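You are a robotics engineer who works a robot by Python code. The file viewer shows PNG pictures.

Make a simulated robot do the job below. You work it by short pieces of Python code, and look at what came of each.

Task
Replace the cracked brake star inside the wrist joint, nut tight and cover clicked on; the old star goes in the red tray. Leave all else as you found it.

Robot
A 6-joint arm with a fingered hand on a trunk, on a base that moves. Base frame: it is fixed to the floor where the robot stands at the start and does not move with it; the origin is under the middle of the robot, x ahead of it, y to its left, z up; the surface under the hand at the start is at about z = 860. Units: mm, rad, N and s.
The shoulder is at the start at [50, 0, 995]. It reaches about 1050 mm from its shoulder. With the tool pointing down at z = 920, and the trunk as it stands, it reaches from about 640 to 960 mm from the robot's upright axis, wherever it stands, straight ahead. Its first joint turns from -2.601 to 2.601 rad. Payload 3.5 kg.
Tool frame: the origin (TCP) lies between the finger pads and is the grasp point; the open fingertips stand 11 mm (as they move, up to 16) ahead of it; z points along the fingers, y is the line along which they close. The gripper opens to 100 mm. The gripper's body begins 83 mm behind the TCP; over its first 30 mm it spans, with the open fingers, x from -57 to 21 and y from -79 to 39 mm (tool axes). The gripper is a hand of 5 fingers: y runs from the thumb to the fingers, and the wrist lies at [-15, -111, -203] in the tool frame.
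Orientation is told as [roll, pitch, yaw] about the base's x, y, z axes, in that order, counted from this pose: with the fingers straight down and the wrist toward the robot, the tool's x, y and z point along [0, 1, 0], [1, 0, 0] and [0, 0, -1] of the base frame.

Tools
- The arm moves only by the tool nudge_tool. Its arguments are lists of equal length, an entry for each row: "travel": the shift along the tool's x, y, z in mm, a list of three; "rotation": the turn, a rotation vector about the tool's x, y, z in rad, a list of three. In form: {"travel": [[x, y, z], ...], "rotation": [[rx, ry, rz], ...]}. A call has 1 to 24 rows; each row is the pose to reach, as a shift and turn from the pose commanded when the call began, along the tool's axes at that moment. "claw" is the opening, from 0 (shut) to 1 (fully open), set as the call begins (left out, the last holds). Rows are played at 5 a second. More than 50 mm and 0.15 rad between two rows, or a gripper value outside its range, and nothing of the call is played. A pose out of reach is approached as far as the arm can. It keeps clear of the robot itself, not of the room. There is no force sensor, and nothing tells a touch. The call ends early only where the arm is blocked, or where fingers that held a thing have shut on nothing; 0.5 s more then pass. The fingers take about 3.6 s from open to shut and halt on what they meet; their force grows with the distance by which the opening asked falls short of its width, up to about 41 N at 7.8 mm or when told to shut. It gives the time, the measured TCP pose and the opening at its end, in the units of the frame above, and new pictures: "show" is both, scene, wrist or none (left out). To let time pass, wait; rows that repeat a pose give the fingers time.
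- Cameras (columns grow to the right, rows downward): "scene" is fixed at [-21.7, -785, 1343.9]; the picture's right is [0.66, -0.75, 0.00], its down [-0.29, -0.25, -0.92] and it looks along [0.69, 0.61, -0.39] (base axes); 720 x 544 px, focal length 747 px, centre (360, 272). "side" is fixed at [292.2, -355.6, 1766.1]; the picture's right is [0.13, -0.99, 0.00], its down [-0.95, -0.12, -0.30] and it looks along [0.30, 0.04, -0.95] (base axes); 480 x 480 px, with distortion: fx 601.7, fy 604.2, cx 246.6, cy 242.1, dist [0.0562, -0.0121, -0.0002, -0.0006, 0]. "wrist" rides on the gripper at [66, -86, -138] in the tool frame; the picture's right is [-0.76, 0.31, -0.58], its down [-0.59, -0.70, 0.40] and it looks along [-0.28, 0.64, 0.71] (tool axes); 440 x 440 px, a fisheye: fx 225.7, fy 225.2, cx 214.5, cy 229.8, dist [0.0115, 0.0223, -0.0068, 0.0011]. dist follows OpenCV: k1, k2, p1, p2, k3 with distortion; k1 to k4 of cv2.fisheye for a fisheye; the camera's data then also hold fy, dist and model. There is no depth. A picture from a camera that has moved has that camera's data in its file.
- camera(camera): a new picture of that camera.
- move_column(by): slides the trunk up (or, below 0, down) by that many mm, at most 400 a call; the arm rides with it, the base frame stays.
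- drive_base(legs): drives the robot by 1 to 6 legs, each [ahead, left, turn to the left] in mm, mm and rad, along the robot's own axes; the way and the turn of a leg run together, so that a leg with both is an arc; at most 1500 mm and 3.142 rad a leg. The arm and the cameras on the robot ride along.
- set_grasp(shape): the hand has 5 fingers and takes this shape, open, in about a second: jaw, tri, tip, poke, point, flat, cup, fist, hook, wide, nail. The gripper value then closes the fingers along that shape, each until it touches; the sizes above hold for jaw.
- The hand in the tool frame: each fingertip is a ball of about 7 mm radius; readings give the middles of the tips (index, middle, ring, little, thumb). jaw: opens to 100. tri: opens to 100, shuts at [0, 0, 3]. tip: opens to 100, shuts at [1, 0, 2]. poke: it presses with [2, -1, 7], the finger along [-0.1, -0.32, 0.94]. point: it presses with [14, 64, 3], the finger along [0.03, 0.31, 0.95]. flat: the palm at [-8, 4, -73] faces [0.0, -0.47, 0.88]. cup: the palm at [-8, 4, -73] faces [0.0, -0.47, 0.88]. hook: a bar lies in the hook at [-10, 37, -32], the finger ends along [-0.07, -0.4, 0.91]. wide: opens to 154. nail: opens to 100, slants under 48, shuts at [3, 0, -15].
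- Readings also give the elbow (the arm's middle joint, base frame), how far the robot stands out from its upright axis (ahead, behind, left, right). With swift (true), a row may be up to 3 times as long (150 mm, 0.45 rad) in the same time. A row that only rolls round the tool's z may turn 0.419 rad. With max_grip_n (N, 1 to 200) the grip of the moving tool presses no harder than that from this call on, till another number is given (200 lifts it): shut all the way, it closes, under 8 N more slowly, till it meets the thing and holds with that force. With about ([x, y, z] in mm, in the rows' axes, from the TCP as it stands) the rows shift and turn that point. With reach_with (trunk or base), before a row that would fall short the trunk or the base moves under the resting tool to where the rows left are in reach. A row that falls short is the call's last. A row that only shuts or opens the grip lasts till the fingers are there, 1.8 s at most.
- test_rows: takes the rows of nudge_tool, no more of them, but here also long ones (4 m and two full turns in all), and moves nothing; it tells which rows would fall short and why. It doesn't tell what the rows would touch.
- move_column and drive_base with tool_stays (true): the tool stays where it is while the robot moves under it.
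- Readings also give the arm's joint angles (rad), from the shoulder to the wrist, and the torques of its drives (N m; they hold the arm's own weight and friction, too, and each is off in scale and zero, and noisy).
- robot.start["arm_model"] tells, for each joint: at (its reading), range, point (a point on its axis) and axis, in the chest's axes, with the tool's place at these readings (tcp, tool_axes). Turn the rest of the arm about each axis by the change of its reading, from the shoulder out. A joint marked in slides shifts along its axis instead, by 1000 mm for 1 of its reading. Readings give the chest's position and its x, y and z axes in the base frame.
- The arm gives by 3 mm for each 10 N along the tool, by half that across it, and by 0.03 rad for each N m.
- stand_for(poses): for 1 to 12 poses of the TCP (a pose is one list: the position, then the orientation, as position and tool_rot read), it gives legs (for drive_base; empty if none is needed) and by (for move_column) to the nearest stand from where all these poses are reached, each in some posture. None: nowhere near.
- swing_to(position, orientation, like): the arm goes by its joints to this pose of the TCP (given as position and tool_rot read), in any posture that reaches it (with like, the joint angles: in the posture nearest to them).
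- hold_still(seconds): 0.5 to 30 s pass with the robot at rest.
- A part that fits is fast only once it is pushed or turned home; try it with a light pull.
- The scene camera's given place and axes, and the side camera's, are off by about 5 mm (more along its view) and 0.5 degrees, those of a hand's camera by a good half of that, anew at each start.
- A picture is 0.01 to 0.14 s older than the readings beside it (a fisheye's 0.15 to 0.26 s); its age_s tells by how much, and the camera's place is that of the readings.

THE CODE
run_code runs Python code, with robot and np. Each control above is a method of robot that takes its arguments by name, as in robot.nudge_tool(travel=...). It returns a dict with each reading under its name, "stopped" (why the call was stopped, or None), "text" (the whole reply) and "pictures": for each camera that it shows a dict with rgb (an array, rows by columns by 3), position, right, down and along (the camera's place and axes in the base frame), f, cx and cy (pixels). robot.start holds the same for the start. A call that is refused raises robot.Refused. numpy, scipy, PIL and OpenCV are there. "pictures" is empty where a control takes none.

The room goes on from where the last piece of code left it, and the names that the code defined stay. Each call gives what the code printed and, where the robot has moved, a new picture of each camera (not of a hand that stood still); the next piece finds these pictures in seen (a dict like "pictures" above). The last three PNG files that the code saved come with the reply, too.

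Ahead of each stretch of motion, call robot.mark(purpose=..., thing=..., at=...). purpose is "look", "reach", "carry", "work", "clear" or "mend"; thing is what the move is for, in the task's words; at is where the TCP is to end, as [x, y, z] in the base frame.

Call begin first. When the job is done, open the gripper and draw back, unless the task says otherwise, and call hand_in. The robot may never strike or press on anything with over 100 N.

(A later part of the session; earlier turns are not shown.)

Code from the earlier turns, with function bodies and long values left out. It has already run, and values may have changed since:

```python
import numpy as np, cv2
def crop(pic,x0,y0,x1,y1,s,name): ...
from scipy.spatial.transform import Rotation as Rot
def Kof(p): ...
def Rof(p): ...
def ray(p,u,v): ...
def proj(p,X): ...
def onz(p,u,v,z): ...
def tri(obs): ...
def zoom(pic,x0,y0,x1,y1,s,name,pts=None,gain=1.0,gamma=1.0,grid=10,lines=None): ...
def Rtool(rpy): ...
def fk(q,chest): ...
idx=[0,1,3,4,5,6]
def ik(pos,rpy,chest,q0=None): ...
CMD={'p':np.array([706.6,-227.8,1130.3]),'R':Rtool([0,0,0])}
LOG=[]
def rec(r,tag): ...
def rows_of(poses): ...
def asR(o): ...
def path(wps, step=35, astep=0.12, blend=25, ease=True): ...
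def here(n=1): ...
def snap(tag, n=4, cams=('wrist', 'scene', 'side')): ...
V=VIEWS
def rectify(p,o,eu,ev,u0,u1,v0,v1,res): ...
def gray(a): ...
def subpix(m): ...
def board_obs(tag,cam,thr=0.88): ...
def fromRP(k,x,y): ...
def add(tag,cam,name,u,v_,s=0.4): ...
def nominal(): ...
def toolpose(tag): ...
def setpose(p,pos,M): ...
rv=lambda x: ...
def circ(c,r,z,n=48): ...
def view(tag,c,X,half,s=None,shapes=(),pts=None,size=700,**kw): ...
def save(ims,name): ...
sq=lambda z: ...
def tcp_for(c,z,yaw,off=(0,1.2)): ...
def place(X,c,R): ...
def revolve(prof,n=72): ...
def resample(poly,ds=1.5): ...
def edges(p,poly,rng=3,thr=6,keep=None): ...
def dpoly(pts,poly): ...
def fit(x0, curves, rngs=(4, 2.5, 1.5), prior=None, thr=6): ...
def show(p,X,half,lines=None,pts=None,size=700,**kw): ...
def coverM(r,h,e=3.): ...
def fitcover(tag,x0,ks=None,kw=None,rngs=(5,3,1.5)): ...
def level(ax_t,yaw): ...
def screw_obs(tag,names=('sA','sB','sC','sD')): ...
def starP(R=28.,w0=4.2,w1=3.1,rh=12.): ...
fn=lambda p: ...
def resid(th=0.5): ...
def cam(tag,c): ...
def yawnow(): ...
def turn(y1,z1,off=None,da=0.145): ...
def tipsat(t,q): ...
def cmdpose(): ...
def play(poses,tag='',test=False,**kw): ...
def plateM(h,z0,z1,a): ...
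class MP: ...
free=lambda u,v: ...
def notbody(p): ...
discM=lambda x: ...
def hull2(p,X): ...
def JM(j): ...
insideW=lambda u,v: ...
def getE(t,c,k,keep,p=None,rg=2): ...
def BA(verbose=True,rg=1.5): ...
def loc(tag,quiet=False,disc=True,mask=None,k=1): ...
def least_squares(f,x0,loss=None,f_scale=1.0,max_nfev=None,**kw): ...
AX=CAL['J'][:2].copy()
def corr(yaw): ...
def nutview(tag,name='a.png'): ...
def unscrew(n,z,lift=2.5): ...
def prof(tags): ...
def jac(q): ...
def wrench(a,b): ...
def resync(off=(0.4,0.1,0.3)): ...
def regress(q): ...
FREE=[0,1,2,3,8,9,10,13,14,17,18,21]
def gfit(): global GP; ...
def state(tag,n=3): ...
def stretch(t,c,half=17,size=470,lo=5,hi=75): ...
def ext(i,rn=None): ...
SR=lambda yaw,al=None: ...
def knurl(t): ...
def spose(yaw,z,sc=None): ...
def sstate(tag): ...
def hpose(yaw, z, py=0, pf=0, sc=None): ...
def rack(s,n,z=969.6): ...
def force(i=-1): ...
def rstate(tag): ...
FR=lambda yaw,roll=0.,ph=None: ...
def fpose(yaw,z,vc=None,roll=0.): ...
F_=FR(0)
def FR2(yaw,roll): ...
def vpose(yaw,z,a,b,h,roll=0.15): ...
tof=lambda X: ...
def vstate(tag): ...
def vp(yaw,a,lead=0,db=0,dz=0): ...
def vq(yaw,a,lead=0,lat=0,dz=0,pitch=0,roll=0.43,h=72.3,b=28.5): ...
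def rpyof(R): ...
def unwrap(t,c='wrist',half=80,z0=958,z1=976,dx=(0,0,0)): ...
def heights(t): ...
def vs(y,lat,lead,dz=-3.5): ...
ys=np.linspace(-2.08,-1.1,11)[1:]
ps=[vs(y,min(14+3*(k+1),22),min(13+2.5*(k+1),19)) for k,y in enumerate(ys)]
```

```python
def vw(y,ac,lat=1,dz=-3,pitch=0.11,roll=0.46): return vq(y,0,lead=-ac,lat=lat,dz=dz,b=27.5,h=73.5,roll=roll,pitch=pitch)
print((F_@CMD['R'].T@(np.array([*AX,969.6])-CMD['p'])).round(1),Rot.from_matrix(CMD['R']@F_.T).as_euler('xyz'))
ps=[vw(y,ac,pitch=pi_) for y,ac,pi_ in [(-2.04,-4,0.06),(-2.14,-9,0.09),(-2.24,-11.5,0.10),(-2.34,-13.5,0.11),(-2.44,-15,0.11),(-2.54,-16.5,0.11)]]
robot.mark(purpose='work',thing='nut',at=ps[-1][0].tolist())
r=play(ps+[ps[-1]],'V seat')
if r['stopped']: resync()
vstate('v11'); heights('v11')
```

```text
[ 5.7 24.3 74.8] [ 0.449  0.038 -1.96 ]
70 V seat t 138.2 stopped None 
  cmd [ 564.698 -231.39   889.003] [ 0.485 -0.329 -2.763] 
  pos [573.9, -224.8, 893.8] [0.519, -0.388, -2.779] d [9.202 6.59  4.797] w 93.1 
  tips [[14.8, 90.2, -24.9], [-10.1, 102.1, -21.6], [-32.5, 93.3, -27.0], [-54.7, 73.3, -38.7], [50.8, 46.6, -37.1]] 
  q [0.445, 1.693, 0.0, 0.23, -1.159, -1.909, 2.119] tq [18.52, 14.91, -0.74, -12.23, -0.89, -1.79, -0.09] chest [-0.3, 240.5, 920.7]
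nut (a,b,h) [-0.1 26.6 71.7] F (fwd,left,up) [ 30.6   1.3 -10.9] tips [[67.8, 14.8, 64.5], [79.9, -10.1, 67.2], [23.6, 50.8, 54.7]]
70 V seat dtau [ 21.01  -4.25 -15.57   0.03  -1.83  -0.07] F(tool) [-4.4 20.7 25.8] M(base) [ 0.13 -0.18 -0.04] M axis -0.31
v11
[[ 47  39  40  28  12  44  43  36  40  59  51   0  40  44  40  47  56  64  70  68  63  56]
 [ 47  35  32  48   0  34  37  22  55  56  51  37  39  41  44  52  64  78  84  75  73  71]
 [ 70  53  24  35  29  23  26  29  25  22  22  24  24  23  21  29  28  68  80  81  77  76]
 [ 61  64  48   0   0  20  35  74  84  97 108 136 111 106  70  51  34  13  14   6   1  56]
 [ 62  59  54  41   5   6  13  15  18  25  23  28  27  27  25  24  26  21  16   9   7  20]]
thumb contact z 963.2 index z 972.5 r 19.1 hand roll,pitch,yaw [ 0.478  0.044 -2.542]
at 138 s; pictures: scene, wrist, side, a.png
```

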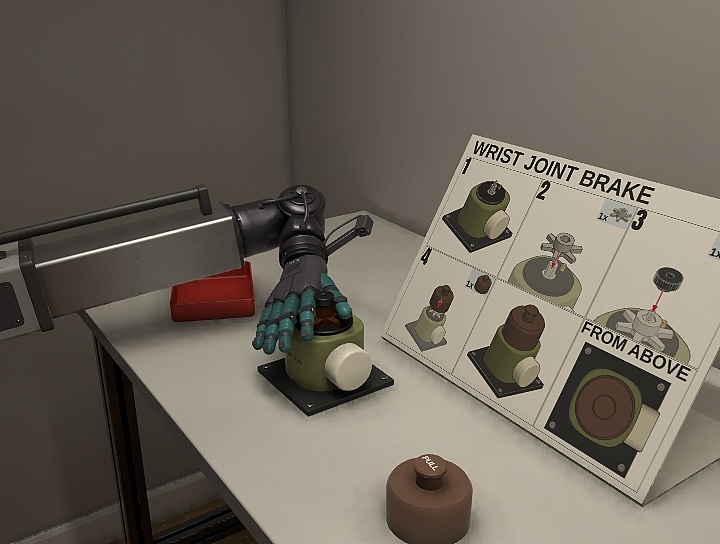

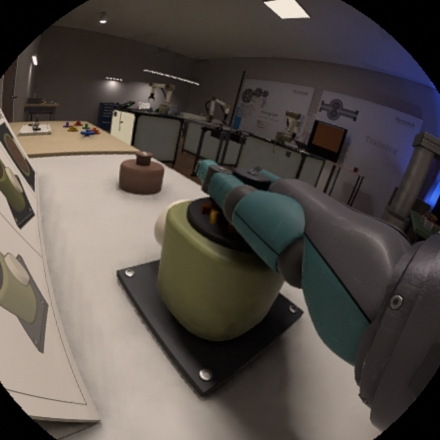

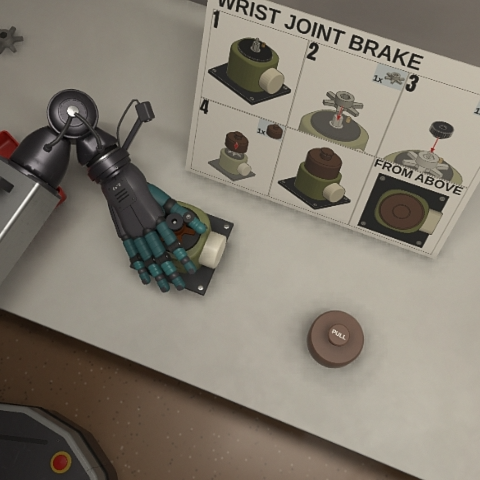

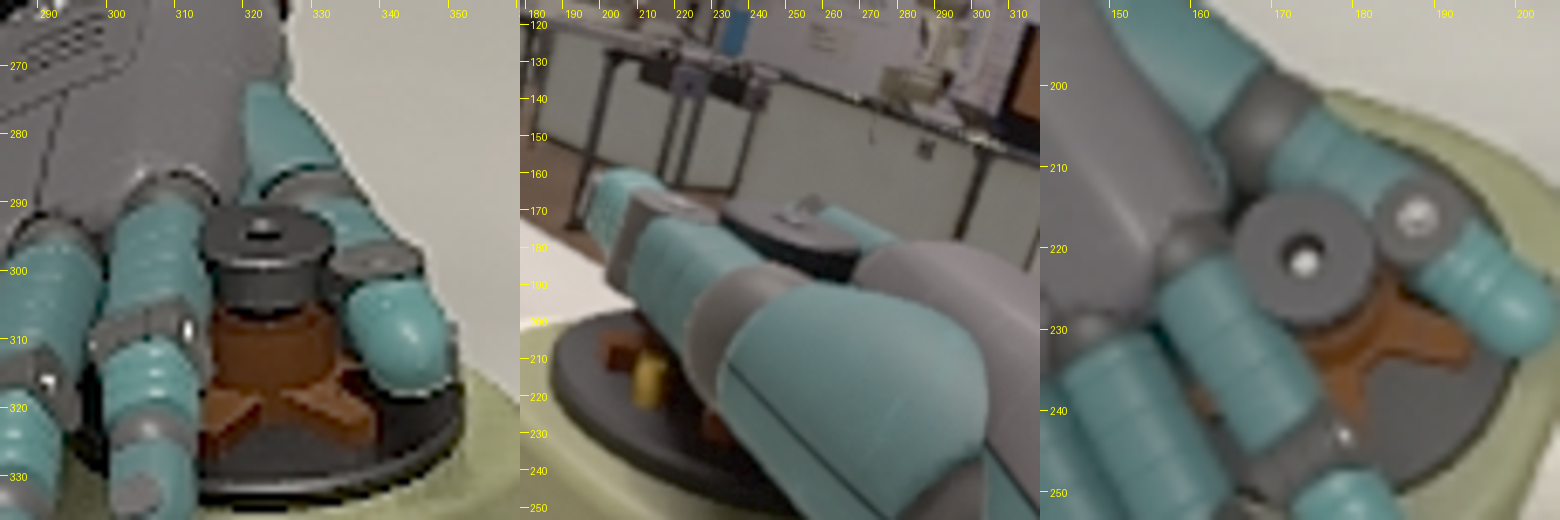

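```python
print(FREE)
def dtau(i):
    r=LOG[i]['r']; return np.array(r['joint torques'])[idx]-regress(r['joint angles'])@GP
def Jn(i,zc=969.3):
    r=LOG[i]['r']; J=jac(r['joint angles']); d=(np.array([*AX,zc])-np.array(r['position']))/1000
    S=np.array([[0,-d[2],d[1]],[d[2],0,-d[0]],[-d[1],d[0],0]]); T=np.eye(6); T[3:,:3]=S
    return J@T
SG=np.array([0.2,0.6,1.5,0.05,0.15,0.03])
def wn(i,s=np.ones(6),sm=0.06,res=False):
    A=np.vstack([Jn(i)/SG[:,None],np.diag([0,0,0,1/sm,1/sm,0])[3:5]]); b=np.r_[dtau(i)/s/SG,0,0]; w=np.linalg.lstsq(A,b,rcond=None)[0]
    return A@w-b if res else w
LD=[24,25,26,27,28,30,31,36,37,38,39,41,45,46,47,48,51,52,59,60]
o=least_squares(lambda s:np.r_[np.concatenate([wn(i,s,res=True) for i in LD]),(s-1)/0.06],np.ones(6)); SC=o.x; print(SC,o.cost,np.sqrt(np.diag(np.linalg.inv(o.jac.T@o.jac))))
for i in range(11,len(LOG)):
    w=wn(i,SC); w2=wn(i,SC,sm=5); print(i,LOG[i]['tag'][:12].ljust(12),w[:3].round(1),'Mz %.2f'%w[5],'chi %.1f'%np.linalg.norm(wn(i,SC,res=True)),'| free',w2[:3].round(1),w2[3:].round(2))
```

```text
[0, 1, 2, 3, 9, 10, 13, 14, 17, 18, 21, 29, 34, 58]
[1.009 1.014 1.011 1.031 1.015 0.976] 8.128363226254356 [0.04  0.056 0.042 0.041 0.047 0.051]
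11 close nut    [ 0.2  3.  -0.3] Mz -0.01 chi 0.6 | free [0.3 2.9 0.2] [ 0.1   0.01 -0.03]
12 unscrew 1    [ 2.  -1.   0.1] Mz 0.06 chi 1.3 | free [ 2.2 -0.8  1.1] [-0.15  0.16  0.06]
13 open         [-0.1 -0.  -0.2] Mz -0.01 chi 0.3 | free [ 0.1 -0.2 -0.3] [0.05 0.02 0.02]
14 back         [-0.3  0.4  0.9] Mz 0.02 chi 0.6 | free [-0.2  0.5  0.4] [-0.09  0.03  0.01]
15 close        [0.7 0.3 0.3] Mz -0.06 chi 0.7 | free [0.  0.4 0.5] [ 0.03 -0.17  0.03]
16 unscrew 2    [-1.3  2.8  0.1] Mz 0.04 chi 1.6 | free [-0.9  2.2 -0.9] [ 0.26 -0.02  0.14]
17 open         [ 0.1  0.4 -0.4] Mz -0.01 chi 0.4 | free [ 0.1  0.4 -0.1] [-0.05  0.05 -0.02]
18 back         [-0.1 -0.2 -0.5] Mz 0.05 chi 0.0 | free [-0.1 -0.2 -0.5] [-0.    0.    0.05]
19 close        [-3.1  0.3  0.4] Mz -0.09 chi 0.3 | free [-3.5  0.4  0.2] [-0.05 -0.08 -0.04]
20 unscrew 3    [-10.7   3.6   0.2] Mz -0.05 chi 1.8 | free [-11.1   4.4   1. ] [-0.26  0.04 -0.16]
21 reset        [-0.  -0.3 -0.6] Mz 0.09 chi 1.2 | free [-0.3 -0.5  0.2] [ 0.18 -0.08  0.11]
22 close        [-1.8 -0.4 -0.6] Mz -0.02 chi 1.2 | free [-2.  -0.6  0.3] [ 0.19 -0.05 -0.  ]
23 turn a bit   [1.7 1.  1.2] Mz 0.12 chi 0.5 | free [1.7 1.2 0.8] [-0.09 -0.02  0.11]
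24 load         [16.6  6.2 -0.3] Mz 0.09 chi 0.8 | free [17.4  6.1 -0.3] [-0.   0.2 -0. ]
25 twist        [13.5 11.3 -0.3] Mz 0.26 chi 0.4 | free [13.2 11.5 -0.5] [-0.07 -0.13  0.25]
26 twist 2      [ 6.4 21.2 -0.6] Mz 0.05 chi 1.5 | free [ 5.9 22.  -0.2] [-0.24 -0.06 -0.07]
27 hold         [ 5.7 21.5  0.6] Mz 0.10 chi 1.1 | free [ 5.4 22.   0.9] [-0.17 -0.02  0.02]
28 hold         [ 5.4 21.3  0.6] Mz 0.09 chi 0.3 | free [ 5.2 21.5  0.5] [-0.05 -0.07  0.06]
29 regrip       [ 0.3 -0.  -0.7] Mz -0.02 chi 1.0 | free [ 0.6  0.2 -1.2] [-0.12  0.05 -0.07]
30 close        [ 6.4 10.8  0.2] Mz 0.10 chi 1.5 | free [ 6.4 10.4  1.2] [0.25 0.09 0.13]
31 twist 3      [ 8.  26.8 -0.9] Mz 0.05 chi 1.7 | free [ 7.3 26.4 -1.6] [ 0.1  -0.28  0.13]
32 let go       [-0.3  0.4  0.7] Mz -0.03 chi 0.3 | free [-0.4  0.6  0.6] [-0.06 -0.04 -0.05]
33 tip          [-0.2  0.2  0.6] Mz -0.04 chi 0.4 | free [0.3 0.1 0.9] [ 0.06  0.18 -0.04]
34 side         [ 0.2  0.1 -0.3] Mz -0.01 chi 1.0 | free [0.  0.1 0.6] [ 0.19 -0.13  0.03]
35 side down    [ 2.2 -1.1 -2.6] Mz 0.05 chi 0.6 | free [ 2.4 -1.1 -2.1] [ 0.11 -0.04  0.  ]
36 pinch        [ 4.5 -2.3  0.1] Mz -0.10 chi 0.5 | free [ 4.5 -2.3  0.6] [ 0.09 -0.06 -0.09]
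37 side twist   [ 7.1 -3.3  0.7] Mz 0.11 chi 0.8 | free [ 7.8 -3.3  1.4] [ 0.18  0.05 -0.07]
38 light pull   [11.7  1.8  3.3] Mz -0.07 chi 0.6 | free [11.1  1.8  2.8] [-0.12 -0.04  0.07]
39 side twist 2 [  2.1 -10.9   0.5] Mz 0.04 chi 0.9 | free [  1.6 -11.    1.4] [ 0.22 -0.02  0.17]
40 back         [-0.2  0.1  0.1] Mz -0.09 chi 1.3 | free [-0.3  0.2 -1. ] [-0.26  0.14 -0.06]
41 pinch        [ 6.7 -3.2  1.2] Mz -0.28 chi 0.4 | free [ 6.2 -3.2  1.3] [ 0.01 -0.07 -0.18]
42 press        [ 6.  -3.8 -7.2] Mz -0.28 chi 1.3 | free [ 5.2 -3.8 -8.3] [-0.26  0.05 -0.11]
43 hold         [ 5.5 -4.3 -7.6] Mz -0.04 chi 0.7 | free [ 6.  -4.3 -7.1] [ 0.13 -0.01 -0.14]
44 press        [  5.6  -4.7 -14.1] Mz -0.11 chi 0.6 | free [  5.7  -4.6 -14.7] [-0.11  0.07 -0.13]
45 thumb press  [  9.1 -13.9  -0. ] Mz -0.18 chi 0.7 | free [  8.4 -13.9   0.2] [ 0.04 -0.11 -0.02]
46 thumb drive  [14.1  1.2  0.1] Mz -0.06 chi 0.9 | free [13.9  1.2  0.9] [ 0.19 -0.06 -0.01]
47 thumb on     [ 9.3 -1.6  0.2] Mz -0.05 chi 0.5 | free [ 9.1 -1.6  0.6] [ 0.09 -0.05  0.  ]
48 stroke       [ 18.4 -13.3  -1.3] Mz 0.13 chi 0.7 | free [ 18.3 -13.3  -2. ] [-0.15  0.03  0.15]
49 drag down    [16.6 -7.9 -6.2] Mz -0.09 chi 1.2 | free [15.4 -7.9 -5.8] [ 0.08 -0.16  0.18]
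50 ease         [11.3 -2.7 -5.3] Mz -0.40 chi 0.8 | free [10.4 -2.7 -4.9] [ 0.06 -0.11 -0.22]
51 thumb on     [27.4 -2.5  4.4] Mz -0.37 chi 0.5 | free [27.1 -2.4  4. ] [-0.11  0.   -0.31]
52 stroke       [ 24.  -19.6   4.6] Mz 0.14 chi 0.6 | free [ 24.7 -19.6   4.9] [ 0.08  0.06 -0.01]
53 back         [ 0.2  0.1 -0.4] Mz -0.12 chi 1.8 | free [-1.5  0.1  0.4] [ 0.13 -0.29  0.25]
54 pinch        [ 4.1 -4.2  1. ] Mz 0.01 chi 0.7 | free [ 3.5 -4.2  1.4] [ 0.09 -0.11  0.13]
55 press        [1.4 6.2 2.4] Mz -0.24 chi 0.2 | free [1.7 6.2 2.5] [ 0.01  0.02 -0.3 ]
56 let go       [-0.1  0.5  0.7] Mz -0.02 chi 0.4 | free [-0.2  0.5  0.3] [-0.1   0.02  0.01]
57 flat         [1.1 0.2 0.6] Mz -0.13 chi 0.9 | free [ 0.1  0.3 -0.1] [-0.16 -0.09  0.07]
58 palm down    [-0.3  0.1  0.6] Mz 0.10 chi 1.1 | free [ 0.2  0.1 -0.3] [-0.22  0.09 -0.03]
59 V on         [-5.3 -5.4  1. ] Mz 0.15 chi 0.5 | free [-5.1 -5.4  0.7] [-0.08  0.05  0.08]
60 V in         [-16.1 -17.7   4.4] Mz 0.21 chi 0.9 | free [-15.8 -17.6   4.3] [-0.01  0.08  0.08]
61 V in         [-14.1 -27.9   9.1] Mz -0.29 chi 2.0 | free [-15.  -28.2   8.7] [-0.1  -0.16  0.06]
62 v3           [ -3.8 -27.4   7.7] Mz -0.12 chi 1.1 | free [ -4.3 -27.5   8.1] [ 0.11 -0.07  0.05]
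63 v4           [-14.9 -29.2   2.9] Mz 0.01 chi 1.2 | free [-15.3 -29.3   3.9] [ 0.23 -0.1   0.13]
64 v5           [-11.3 -11.2  -0.1] Mz 0.95 chi 4.9 | free [ -8.6 -10.7  -0. ] [0.04 0.43 0.08]
65 V out        [ 2.6 -0.2  0.1] Mz -0.10 chi 0.4 | free [ 2.5 -0.2 -0.3] [-0.11  0.02 -0.08]
66 base left    [1.  0.9 0.8] Mz -0.05 chi 0.1 | free [1.  0.9 0.7] [-0.02  0.01 -0.05]
67 V in         [-14.6 -10.3   0.4] Mz -0.13 chi 0.7 | free [-15.  -10.1  -0.1] [-0.12  0.02 -0.01]
68 V turn       [ 11.2 -35.7   3.6] Mz 0.11 chi 1.0 | free [ 11.6 -35.8   2.9] [-0.15  0.09  0.01]
69 V turn 2     [  8.2 -10.8   2.7] Mz -0.35 chi 0.2 | free [  8.1 -10.7   2.7] [ 0.   -0.02 -0.31]
70 V seat       [-28.4 -17.2  -6.4] Mz 1.12 chi 4.6 | free [-25.  -18.3  -6.6] [0.19 0.46 0.12]
at 138 s; pictures: none, as the robot has not moved
```

```python
def vstate(tag,n=4):
    snap(tag,n=n); p,R=toolpose(tag); w=wn(len(LOG)-1,SC,sm=1); y=Rot.from_matrix(R@F_.T).as_euler('xyz')[2]; Rz=rv([0,0,-y])
    print('nut (a,b,h)',(F_@R.T@(np.array([*AX,969.3])-p)).round(1),'F (fwd,left,up)',(Rz@w[:3]).round(1),'M',(Rz@w[3:]).round(2),'tips',(np.array(LOG[-1]['r']['fingertips'])@F_.T)[[0,1,4]].round(1).tolist()); knurl(tag); heights(tag)
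    save([view(tag,c,[*AX,968],45,gamma=0.6,size=520) for c in('scene','wrist','side')],'a.png')
ys=np.linspace(-2.54,-0.8,17)[1:]
ps=[vw(y,max(-16.5-1.1*(k+1),-22),pitch=0.115) for k,y in enumerate(ys)]
robot.mark(purpose='work',thing='nut',at=ps[-1][0].tolist())
r=play(ps+[ps[-1]],'V loosen')
if r['stopped']: resync()
vstate('v12',8)
for t in ('v7','v12'):
    print(t); print(gray(V[t]['scene']['rgb'])[290:301,317:330].round().astype(int)); print(gray(V[t]['side']['rgb'])[216:227,168:180].round().astype(int))
```

```text
71 V loosen t 142.1 stopped None 
  cmd [ 581.683 -222.584  889.047] [ 0.484 -0.324 -1.022] 
  pos [577.7, -217.5, 894.4] [0.509, -0.382, -1.043] d [-3.983  5.084  5.353] w 0.1 
  tips [[11.6, 93.1, -27.8], [-10.1, 102.1, -21.6], [-32.5, 93.3, -27.0], [-54.7, 73.3, -38.7], [53.3, 42.1, -33.9]] 
  q [0.819, 1.742, 0.0, 0.037, 0.328, -0.646, 0.164] tq [1.63, 8.44, -0.68, 33.97, -1.14, 1.92, -0.1] chest [-4.6, 240.3, 919.6]
nut (a,b,h) [-10.   25.3  70.5] F (fwd,left,up) [30.9 -3.7 -8.4] M [-0.53 -0.3   0.21] tips [[69.0, 11.6, 68.4], [79.9, -10.1, 67.2], [21.2, 53.3, 49.7]]
v12
[[144 144 145 145 146 147 146 148 148 153 159 165 178 107  29  48  52  54  63  58  64  66]
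 [146 146 147 149 154 161 170 180 188 137 116  88  57  35  49  60  59  51  48  84  76  48]
 [156 161 171 182 146 110  73   1   3   4   7  10  16  20  23  22  32  30  55  55  53  56]
 [ 80  77  77  76  75  73  73  76  69  67  66  64  58  48  34  65  92  85  84  81  80  80]
 [ 77  77  76  76  75  74  73  72  70  68  66  65  62  58  50  56  52  54  55  57  57  60]]
thumb contact z 962.3 index z 974.7 r 18.5 hand roll,pitch,yaw [ 0.47   0.053 -0.811]
v7
[[ 35  42  46  50  53  53  54  49  48  47  42  83 107]
 [ 17  30  32  31  26  23  23  23  23  23  23  80 164]
 [ 33  30  30  29  30  24  21  24  27  28  26  16   6]
 [ 31  30  30  31  27  40  95  49  32  31  30  29  29]
 [ 31  30  30  32  38  57  87  55  34  24  32  31  30]
 [ 31  31  31  37   0   0   0   0   0  24  31  30  30]
 [ 30  30  30  32  30  33  24  24  38  34  30  31  30]
 [ 31  29  30  30  31  31  33  30  31  31  30  29  28]
 [ 43  38  24  21  19  17  17  17  19  22  23  44  42]
 [ 22  24  71  90  99 119 114 121 104  72  56  41  36]
 [ 12   9  10  10  11  11  13  16  20  25  29  33  34]]
[[ 53  52  52  52  52  51  52  52  53  52  52  53]
 [ 53  53  52  53  53  54  53  54  52  52  52  53]
 [ 52  52  52  54  53  45  37  44  54  54  53  52]
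 [ 53  53  53  53  34  23  13  11  29  55  53  53]
 [ 53  54  55  40   9  12  33  23  10  52  55  53]
 [ 53  53  55  34   7  61 138 115  36  47  55  54]
 [ 54  53  55  40  26 128 166 148  61  51  54  54]
 [ 53  54  54  53  38  72 113  87  51  53  54  54]
 [ 54  54  54  54  53  50  54  51  52  54  54  54]
 [ 56  54  55  54  55  54  54  55  55  54  55  56]
 [ 56  56  54  55  55  55  56  55  54  55  56  56]]
v12
[[161 170 180 188 137 116  88  57  35  49  60  59  51]
 [110  73   1   3   4   7  10  16  20  23  22  32  30]
 [  7  16  23  28  26  19  17  19  26  29  29  28  26]
 [ 16  19  23  26  30  77 130  93  30  32  30  30  30]
 [ 81  75  45  41  15  23   0  25  10  20  31  29  29]
 [ 65  65  74  64  11   0   0   0   1  24  24  18  18]
 [ 69  70  76  69  77  81  70  72  47  16  66  92  86]
 [ 69  71  75  66  67  64  61  54  51  53  79  87  80]
 [ 73  73  78  68  66  64  61  70  42  37  72  89  81]
 [ 73  73  76  69  67  66  64  58  48  34  65  92  85]
 [ 74  73  72  69  68  65  63  60  60  27  60  98  87]]
[[ 49  51  51  51  51  51  52  52  52  52  52  52]
 [ 51  52  52  51  53  53  53  54  53  52  52  52]
 [ 53  52  52  54  50  39  34  38  52  54  52  52]
 [ 52  53  54  50  30  10   9   9  28  54  52  53]
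 [ 52  53  54  39   8   7  31  23  11  51  53  52]
 [ 53  53  55  35   7  61 138 116  38  50  53  53]
 [ 53  53  54  40  26 128 166 142  61  51  53  53]
 [ 53  53  54  52  38  74 100  73  51  52  53  53]
 [ 54  53  53  53  52  50  52  49  51  53  54  53]
 [ 54  54  53  53  53  53  52  53  53  54  53  53]
 [ 54  55  54  54  54  54  54  53  54  55  50  43]]
at 142 s; pictures: scene, wrist, side, a.png
```

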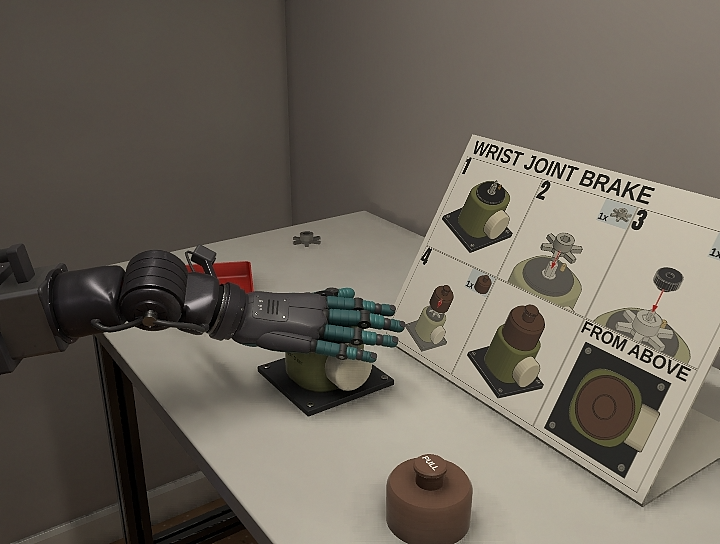

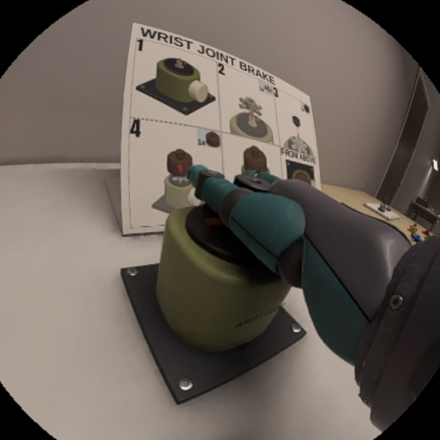

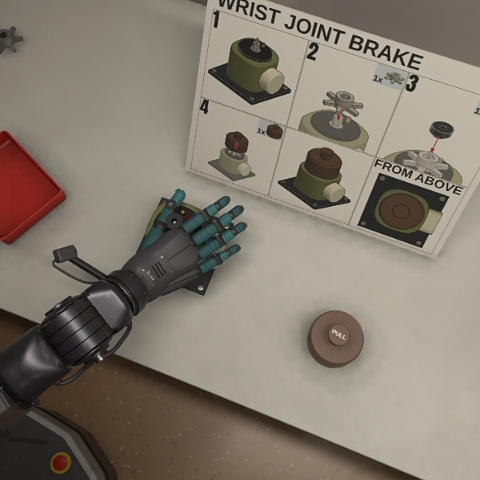

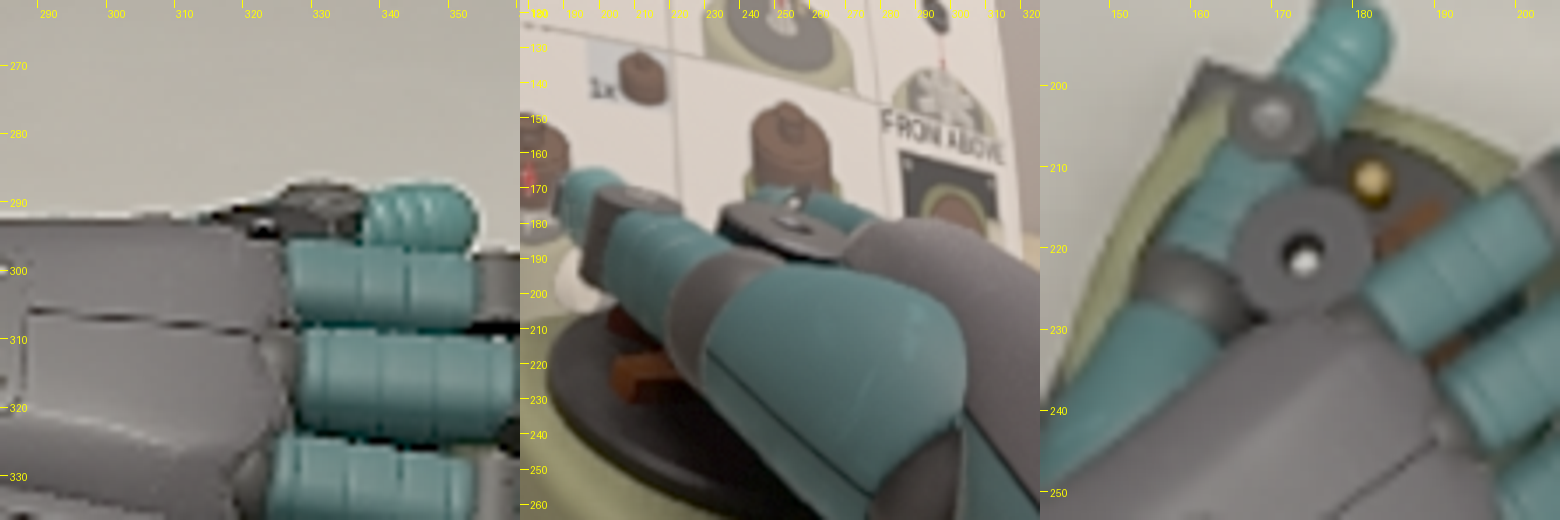

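```python
for y in (-2.35,-2.25,-2.15,0.1,0.2,0.3,0.45):
    T,Q=rows_of([(np.array([*AX,975.]),Rtool([0,0,y]))]); print(y,robot.test_rows(travel=T,rotation=Q)['text'][:160].replace('\n',' | '))
```

```text
-2.35 every row is in reach | fingertips at the last pose, as now bent (base frame): [[509.0, -294.0, 1003.0], [487.0, -285.0, 997.0], [476.0, -263.0, 1002.0], [475.0, 
-2.25 every row is in reach | fingertips at the last pose, as now bent (base frame): [[517.0, -299.0, 1003.0], [494.0, -293.0, 997.0], [481.0, -272.0, 1002.0], [477.0, 
-2.15 every row is in reach | fingertips at the last pose, as now bent (base frame): [[525.0, -304.0, 1003.0], [502.0, -299.0, 997.0], [487.0, -280.0, 1002.0], [480.0, 
0.1 every row is in reach | fingertips at the last pose, as now bent (base frame): [[657.0, -198.0, 1003.0], [668.0, -219.0, 997.0], [663.0, -243.0, 1002.0], [644.0, 
0.2 every row is in reach | fingertips at the last pose, as now bent (base frame): [[655.0, -189.0, 1003.0], [668.0, -209.0, 997.0], [664.0, -233.0, 1002.0], [648.0, 
0.3 every row is in reach | fingertips at the last pose, as now bent (base frame): [[651.0, -181.0, 1003.0], [666.0, -199.0, 997.0], [665.0, -223.0, 1002.0], [652.0, 
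0.45 would fall short: row 1 (row 1: the arm would meet the robot's body; short by 9.0 mm and 0.157 rad; the last pose is in reach with the trunk moved by 200.0 mm; 
at 142 s; pictures: scene, wrist, side
```

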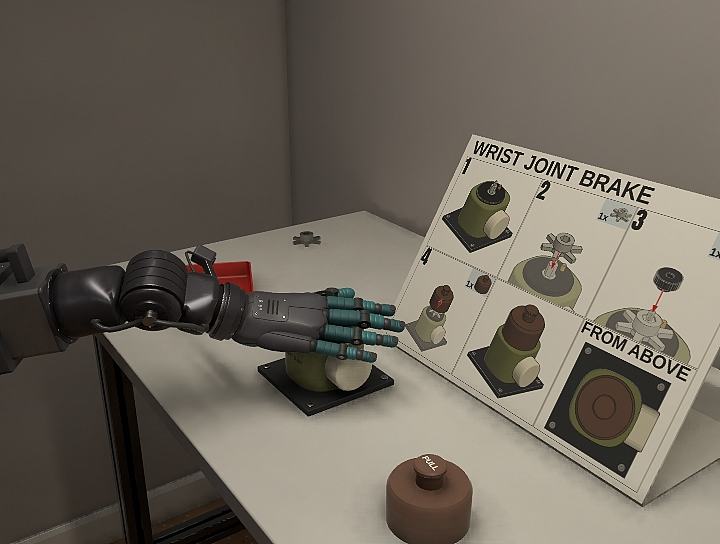

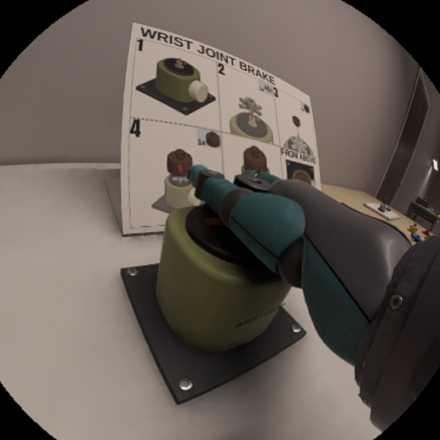

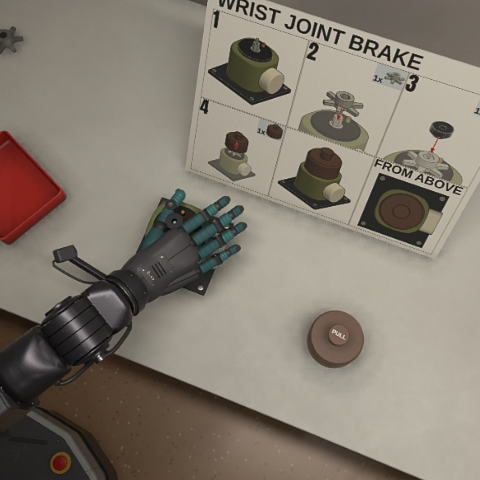

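```python
Y0,Y1=-2.3,0.22; OFF=(0,0.8)
w=[vq(-0.8,10,b=27.5,h=72.5,roll=0.46,pitch=0.03),vq(-0.8,32,b=29.5,h=72.5,roll=0.44,pitch=0.0),vq(-0.8,54,b=33,h=72,roll=0.42,dz=4),vq(-0.82,58,b=35,h=72,roll=0.40,dz=24)]
c0=dict(CMD); CMD['p'],CMD['R']=w[-1]
rest=path([(np.array([545,-200,965.]),[0.33,-0.3,-1.3]),(np.array([*AX,1008.]),[0,0,Y0])],step=30,astep=0.14,ease=False); CMD.update(c0)
ps=w+rest; print(len(ps))
robot.mark(purpose='reach',thing='nut',at=ps[-1][0].tolist())
r=play(ps,'over nut')
if r['stopped']: resync()
else:
    r=robot.set_grasp(shape='tri'); rec(r,'tri')
snap('n0',n=6); loc('n0'); nutview('n0')
for t in ('f0','n0'):
    print(t); print(gray(V[t]['scene']['rgb'])[288:310,310:337].round().astype(int))
print(gray(V['n0']['side']['rgb'])[216:227,168:180].round().astype(int))
```

```text
15
Traceback (most recent call last):
  File "code98", line 8, in <module>
    r=play(ps,'over nut')
  File "code26", line 7, in play
    if not t.startswith('every row is in reach'): raise RuntimeError(t)
                                                  ^^^^^^^^^^^^^^^^^^^^^
RuntimeError: would fall short: row 2, 3, 4, 5 (row 2: joint 3 at its end (1 is at the shoulder); short by 11.0 mm and 0.017 rad; another posture of the arm reaches the last pose; with reach_with the robot looks for a place from which the rows are in reach)
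fingertips at the last pose, as now bent (base frame): [[513.0, -297.0, 1036.0], [490.0, -289.0, 1030.0], [479.0, -268.0, 1035.0], [476.0, -237.0, 1047.0], [576.0, -285.0, 1041.0]]
at 142 s; pictures: scene, wrist, side
```

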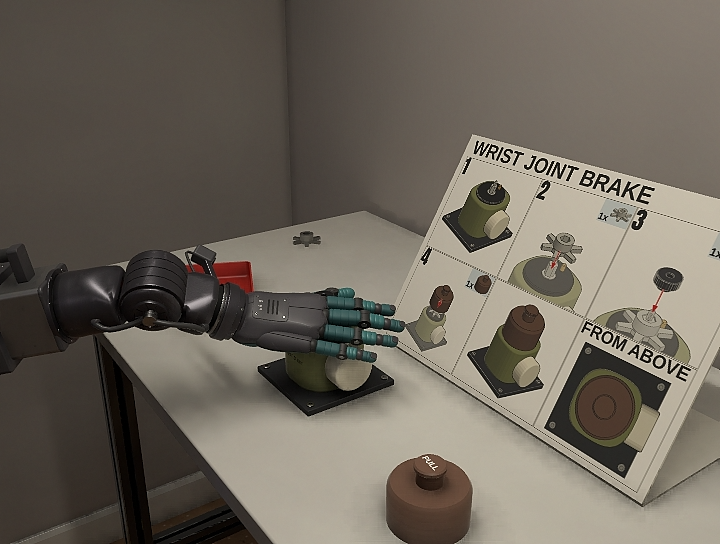

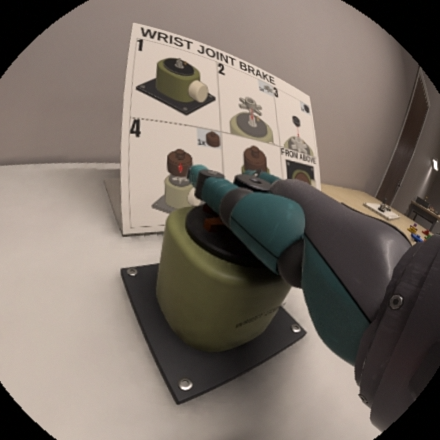

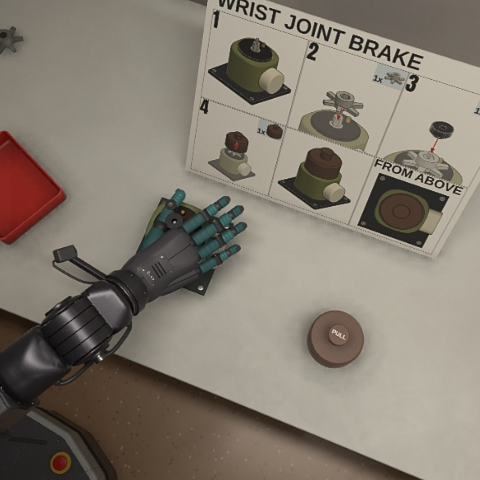

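```python
w=[vq(-0.8,0,b=27.5,h=72.5,roll=0.46,pitch=0.06),vq(-0.8,15,b=29,h=72.5,roll=0.45,pitch=0.05),vq(-0.8,20,b=30,h=72.5,roll=0.44,pitch=0.07,dz=6),vq(-0.82,20,b=30,h=72.5,roll=0.42,pitch=0.12,dz=26)]
c0=dict(CMD); CMD['p'],CMD['R']=w[-1]
rest=path([(np.array([560,-212,962.]),[0.3,-0.2,-1.35]),(np.array([*AX,1008.]),[0,0,Y0])],step=30,astep=0.14,ease=False); CMD.update(c0)
ps=w+rest; print(len(ps))
robot.mark(purpose='reach',thing='nut',at=ps[-1][0].tolist())
r=play(ps,'over nut')
if r['stopped']: resync()
else:
    r=robot.set_grasp(shape='tri'); rec(r,'tri')
snap('n0',n=6); loc('n0'); nutview('n0')
for t in ('f0','n0'):
    print(t); print(gray(V[t]['scene']['rgb'])[288:310,310:337].round().astype(int))
print(gray(V['n0']['side']['rgb'])[216:227,168:180].round().astype(int))
```

```text
15
72 over nut t 146.6 stopped None 
  cmd [ 566.148 -219.491 1008.   ] [ 0.   0.  -2.3] 
  pos [565.7, -219.4, 1008.1] [0.003, 0.001, -2.296] d [-0.448  0.091  0.1  ] w 0.1 
  tips [[12.5, 92.5, -26.9], [-10.1, 102.1, -21.6], [-32.5, 93.3, -27.0], [-54.7, 73.3, -38.7], [40.8, 55.7, -45.4]] 
  q [0.567, 1.97, 0.0, 0.264, -0.703, -1.984, 1.449] tq [-2.87, 19.46, -0.76, 10.89, -0.61, 0.18, 0.04] chest [-1.4, 239.0, 921.3]
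73 tri t 147.5 stopped None 
  cmd [ 566.148 -219.491 1008.   ] [ 0.   0.  -2.3] 
  pos [566.0, -219.3, 1008.0] [0.003, 0.001, -2.296] d [-0.148  0.191  0.   ] w 100.2 
  tips [[9.1, 56.6, -0.5], [-8.5, 58.9, 3.8], [-24.0, -14.9, -35.7], [-37.4, -12.3, -39.0], [8.6, -48.2, 5.0]] 
  q [0.567, 1.97, 0.0, 0.264, -0.703, -1.984, 1.449] tq [-2.33, 19.7, -0.79, 10.6, -0.53, 0.08, -0.01] chest [-1.4, 239.0, 921.3]
loc n0 2 147 81 p [ 566.439 -219.213 1006.913] -meas [-0.148  0.664 -0.824] [ 0.15   1.409 -1.753] -cmd [ 0.291  0.278 -1.087] [-0.43  -1.279  1.271]
f0
[[ 96 105 114 120 121 121 125 125 128 130 131 133 135 136 138 139 139 141 142 142 142 142 143 143 144 143 143]
 [ 84  95  99  96  98  97 126 124 128 131 132 133 135 137 140 142 143 142 142 142 141 142 140 143 141 143 143]
 [ 83  91  91  92 101 101 131 128 134 142 152 162 167 172 170 175 173 168 162 153 146 144 142 142 142 143 143]
 [ 76  77  72  90 105 106 121 159 112  89  45   1   2   2   2   2   0  64  49 166 179 162 150 145 143 143 142]
 [ 74  74  70  92 118  90  51   4   7  12  19  23  21  18  20  24  22  16   9   5   0 102 150 158 146 143 143]
 [ 68  65  66  94  48  11  20  25  27  27  27  24  39  94  47  32  28  27  29  25  20   4  62 121 154 143 143]
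 [ 65  65  76  38  17  27  30  28  29  28  30  39  57  88  55  34  22  30  28  28  28  24   6  46 170 145 143]
 [ 61  64  67  16  27  29  29  29  28  28  34   0   0   0   0   0  22  30  28  27  27  27  21   6 153 147 143]
 [ 62  63  73  13  30  28  29  28  29  28  31  27  30  22  24  35  32  30  29  28  28  25  28  15 160 147 144]
 [ 61  63  71  24  21  29  30  27  27  28  29  28  30  29  28  29  28  28  27  25  25  36  35  18 160 146 143]
 [ 61  63  63  28  27  25  34  40  36  22  18  16  15  14  14  16  20  21  44  42  41  36  35  14 157 147 142]
 [ 61  63  63  21  26  22  10  27  28  70  90  95 118 114 123 106  72  56  28  32  30  32  32  12 157 145 140]
 [ 61  63  62  21  27  17  11  20  18  17  14  14  14  16  15  19  24  27  32  33  32  33  33  16 156 143 139]
 [ 61  64  60  33  24  18  19  22  22  24  26  26  28  29  30  28  32  31  32  32  32  33  28  10 151 140 138]
 [ 60  61  69  40  21  17  19  22  20  24  26  27  28  29  29  31  30  32  32  32  32  32  21  62 158 137 134]
 [ 60  60  63  62  37  18  19  22  22  25  26  26  27  29  30  30  30  31  31  31  32  34  22 187 146 136 135]
 [ 60  60  65  70   3  20  18  24  24  25  26  26  27  30  29  30  30  32  34  35  56  16   0  98 169 152 138]
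 [ 60  64  64  21  10  13  16  11  12  26  40  32  31  32  32  52  37  34  15  12  11  10   5   1  67  79 149]
 [ 64  44  53  14  15  17  18  22   1   0   0  14  14  18  18   0   1   0   1  12  15  14  12   5  45  32  28]
 [ 76  30  35  25  10  17  17  21  26   6   6   1   1   1   2   5   6  14  26  18  14  11   9  23  50  50  42]
 [ 12  16  15  24  21  14  14  19  21  23  26  28  23  24  23  26  25  21  16  14  10  21  37  28  50  34  16]
 [ 23  21  19  24  22  21  22  15  14  17  18  21  20  22  20  20  20  17  20  17  34  30  31  24  29  17  21]]
n0
[[129 129 153  62  23  44  46  48  48  48  47  48  48  46  24  94 138 126 153   0  27  46  52  54  52  36  39]
 [127 128 154  26  23  25  34  37  40  38  35  34  31  27  39  60 143 124 147  56   6  33  43  43  43  45  42]
 [128 130 155   3  61  59  33  38  19  17  53  60  80  72  57  65 169 151 154 113   1  25  42  46  45  47  45]
 [128 129 151  61  22  62  66  67  68  67  62  56  53  49  40  37   0  42  76 138   5  16  39  48  45  47  47]
 [126 126 148  61  28  17  22  28  28  28  29  28  28  23  42  58   1   1   0   1  11  28  27  50  45  46  46]
 [127 127 146  60  43  68  75  76  73  73  73  72  70  68  61  54   4  12  12  12  12  14  32  49  35  33  29]
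 [126 128 153  63  32  52  52  52  51  52  54  56  49  53  53  36   2  13  13  13  12  12   3  17  96  64 101]
 [127 131 133   0  21  44  43  50  82  96  82  73  56  43  46  41   8  12  13  13  13  13   3  13 152 155 143]
 [126 131 142   0  23  23  49  45  31  30  31  31  35  32  43  16   8  12  13  13  11   8  22  10 148 138 133]
 [125 130 142   5  16  19  45  40  38  42  42  39  43  44  47   5  10  10   9   8   6  27  30  24 146 137 132]
 [125 131 140   4  18  23  40  45  43  43  42  40  44  50  19   8   9   7  23  31  40  21  36  22 145 138 133]
 [125 130 139   4  20  13  33  47  44  43  43  40  45  43   3  10  20  16  34  29  24  25  33  13 146 137 132]
 [125 131 140   8  20  16  10  43  51  48  47  43  75  37  28  31  37  30  30  31  21  25  33  14 147 138 133]
 [125 130 133   6  22  17  14   9  23  22  19  65  14  22  26  27  28  27  29  31  21  32  28   9 142 135 132]
 [125 127 155   2  15  16  16  15  16  17  17  18  21  26  26  27  28  28  29  31  20  29  15  55 154 134 133]
 [125 126 137 149   5  15  15  16  17  19  21  23  23  25  27  27  27  28  29  31  17  28  82 181 143 133 132]
 [126 127 137 142  30   7  33  17  20  20  21  22  23  26  26  27  27  28  33  34  39  14   0  95 166 144 137]
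 [141 156 145  82   0   2   2  10  13  21  33  28  35  30  38  32  47  38  22  16   3   9   2   0  68 120 128]
 [ 82   3   6   2   2   4   4   3   0   0   0   0   0  17   0   0   0   0   0   5   9  11  10   5  12   3  88]
 [  2  18  24  15   4   3   5   4   5   9   1   4   0   1   1   5   8   8  23  11   9  10   7  22  22  12  27]
 [  2  12  28  19  11   6   6   4   4   6   8   9  18   7  24  12  13  12  10   9   8   7  27  24  23  22  14]
 [ 10  11  13  17  13  13   9   5   3   4   5   6   6   8   6   8   9   8   8  16  21  27  24  21  23  25  21]]
[[61 58 52 45 43 42 43 42 40 37 34 36]
 [59 57 54 49 38 36 37 37 36 32 33 55]
 [59 56 52 45 34 32 33 31 30 31 60 80]
 [56 53 46 31 26 27 28 27 46 69 91 79]
 [49 47 40 30 25 28 49 67 85 88 75 68]
 [48 35 29 41 51 59 65 74 77 71 67 69]
 [29  7  9 26 40 50 59 64 65 59 68 75]
 [ 8  7  7 17 35 42 45 52 60 70 72 70]
 [ 8 10  8  8 22 37 50 58 67 68 71 68]
 [ 8  9  9  8 10 26 40 48 57 63 67 67]
 [ 8  9 10  9  8 13 30 41 50 59 63 63]]
at 147 s; pictures: scene, wrist, side, a.png
```

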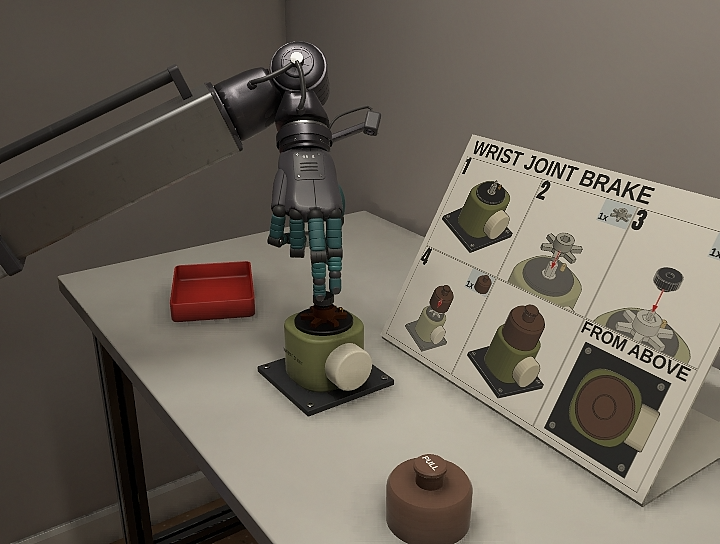

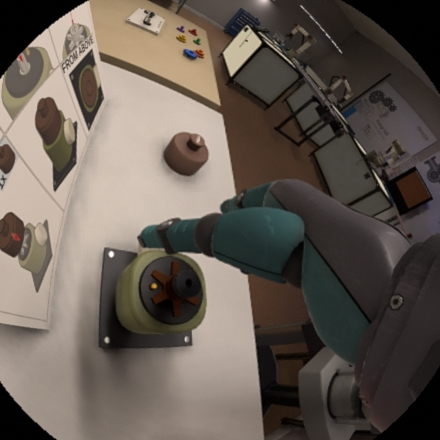

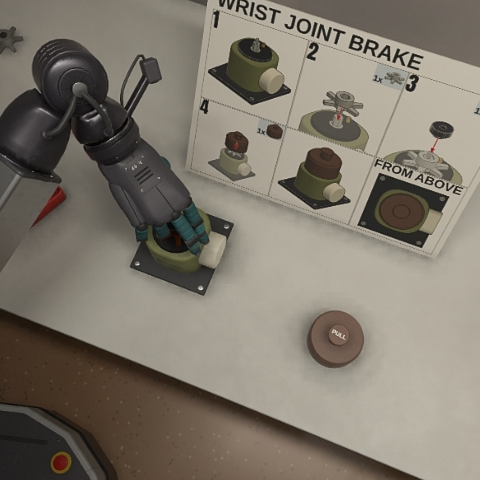

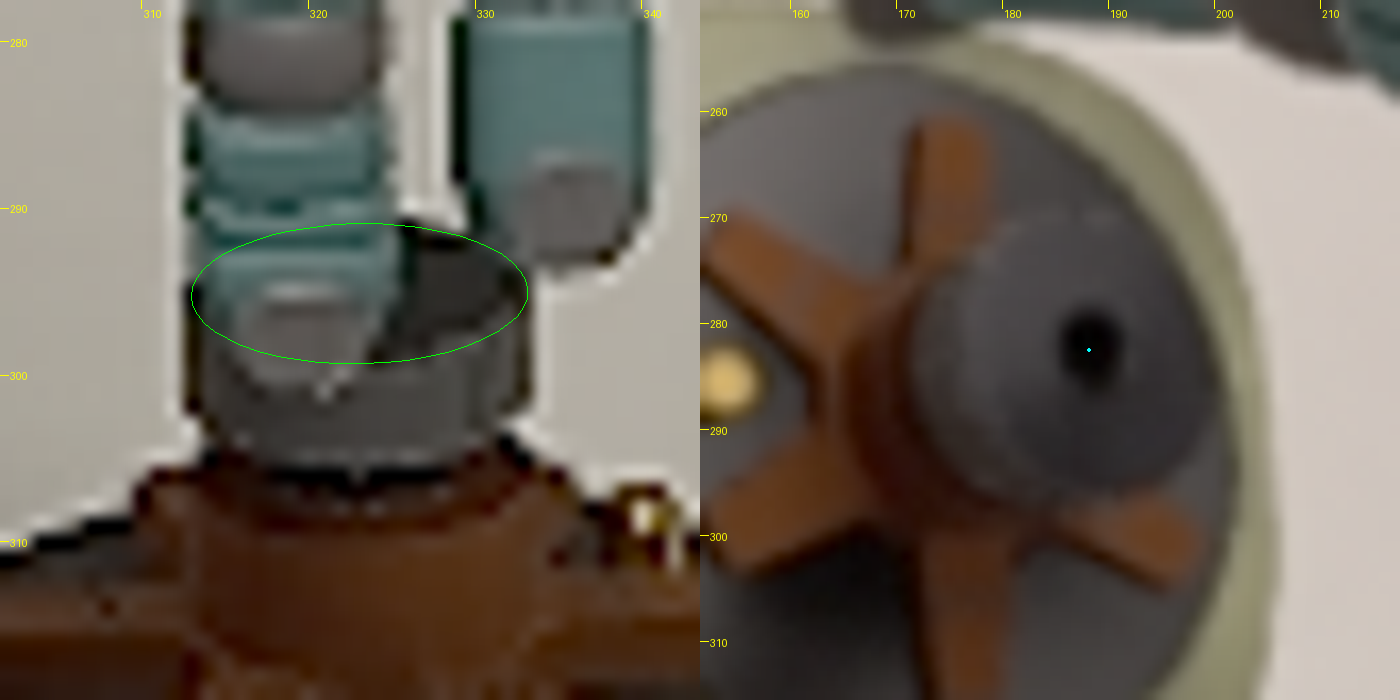

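```python
def corr(y): return np.zeros(3)
P=tcp_for(AX,973.3,Y0,OFF)
robot.mark(purpose='reach',thing='nut',at=P.tolist())
ps=[(CMD['p']+(P-CMD['p'])*t,asR(Y0)) for t in (0.1,0.25,0.42,0.6,0.75,0.87,0.95,1.0)]
r=play(ps,'at nut',claw=0.30)
r=play(here(1),'close',claw=0.165)
snap('n1',n=3); p,R=loc('n1'); print('nut in tool',R.T@(np.array([*AX,969.3])-p)); print(wn(len(LOG)-1,SC).round(2)); nutview('n1')
```

```text
74 at nut t 149.5 stopped None 
  cmd [ 566.681 -218.895  973.3  ] [ 0.   0.  -2.3] 
  pos [566.7, -219.1, 972.6] [0.003, 0.001, -2.296] d [ 0.019 -0.205 -0.7  ] w 29.4 
  tips [[8.4, 18.7, 3.4], [-9.0, 19.4, 2.6], [-24.4, -16.2, -40.3], [-33.7, -15.6, -48.7], [0.5, -19.3, 0.7]] 
  q [0.565, 1.927, 0.0, 0.251, -0.693, -1.951, 1.48] tq [-2.24, 19.6, -1.1, 9.71, -0.65, 0.1, -0.01] chest [-1.3, 239.0, 921.3]
75 close t 150.8 stopped None 
  cmd [ 566.681 -218.895  973.3  ] [ 0.   0.  -2.3] 
  pos [566.6, -218.0, 971.2] [0.001, 0.001, -2.296] d [-0.081  0.895 -2.1  ] w 15.6 
  tips [[9.0, 16.1, 4.1], [-10.4, 15.0, 2.9], [-24.0, -17.7, -46.2], [-31.8, -18.3, -56.9], [-0.3, -15.8, 2.0]] 
  q [0.565, 1.925, 0.0, 0.25, -0.693, -1.951, 1.48] tq [-1.18, 19.92, -0.5, 11.45, -0.84, 0.58, 0.06] chest [-1.4, 239.2, 921.4]
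loc n1 1 149 77 p [ 565.785 -217.639  971.625] -meas [-1.225  0.599  0.328] [ 1.257  1.139 -2.572] -cmd [-0.896  1.256 -1.675] [ 1.153 -0.638  1.04 ]
nut in tool [1.504 1.144 2.323]
[ 0.18 -2.51  0.13  0.02 -0.02  0.  ]
at 151 s; pictures: scene, wrist, side, a.png
```

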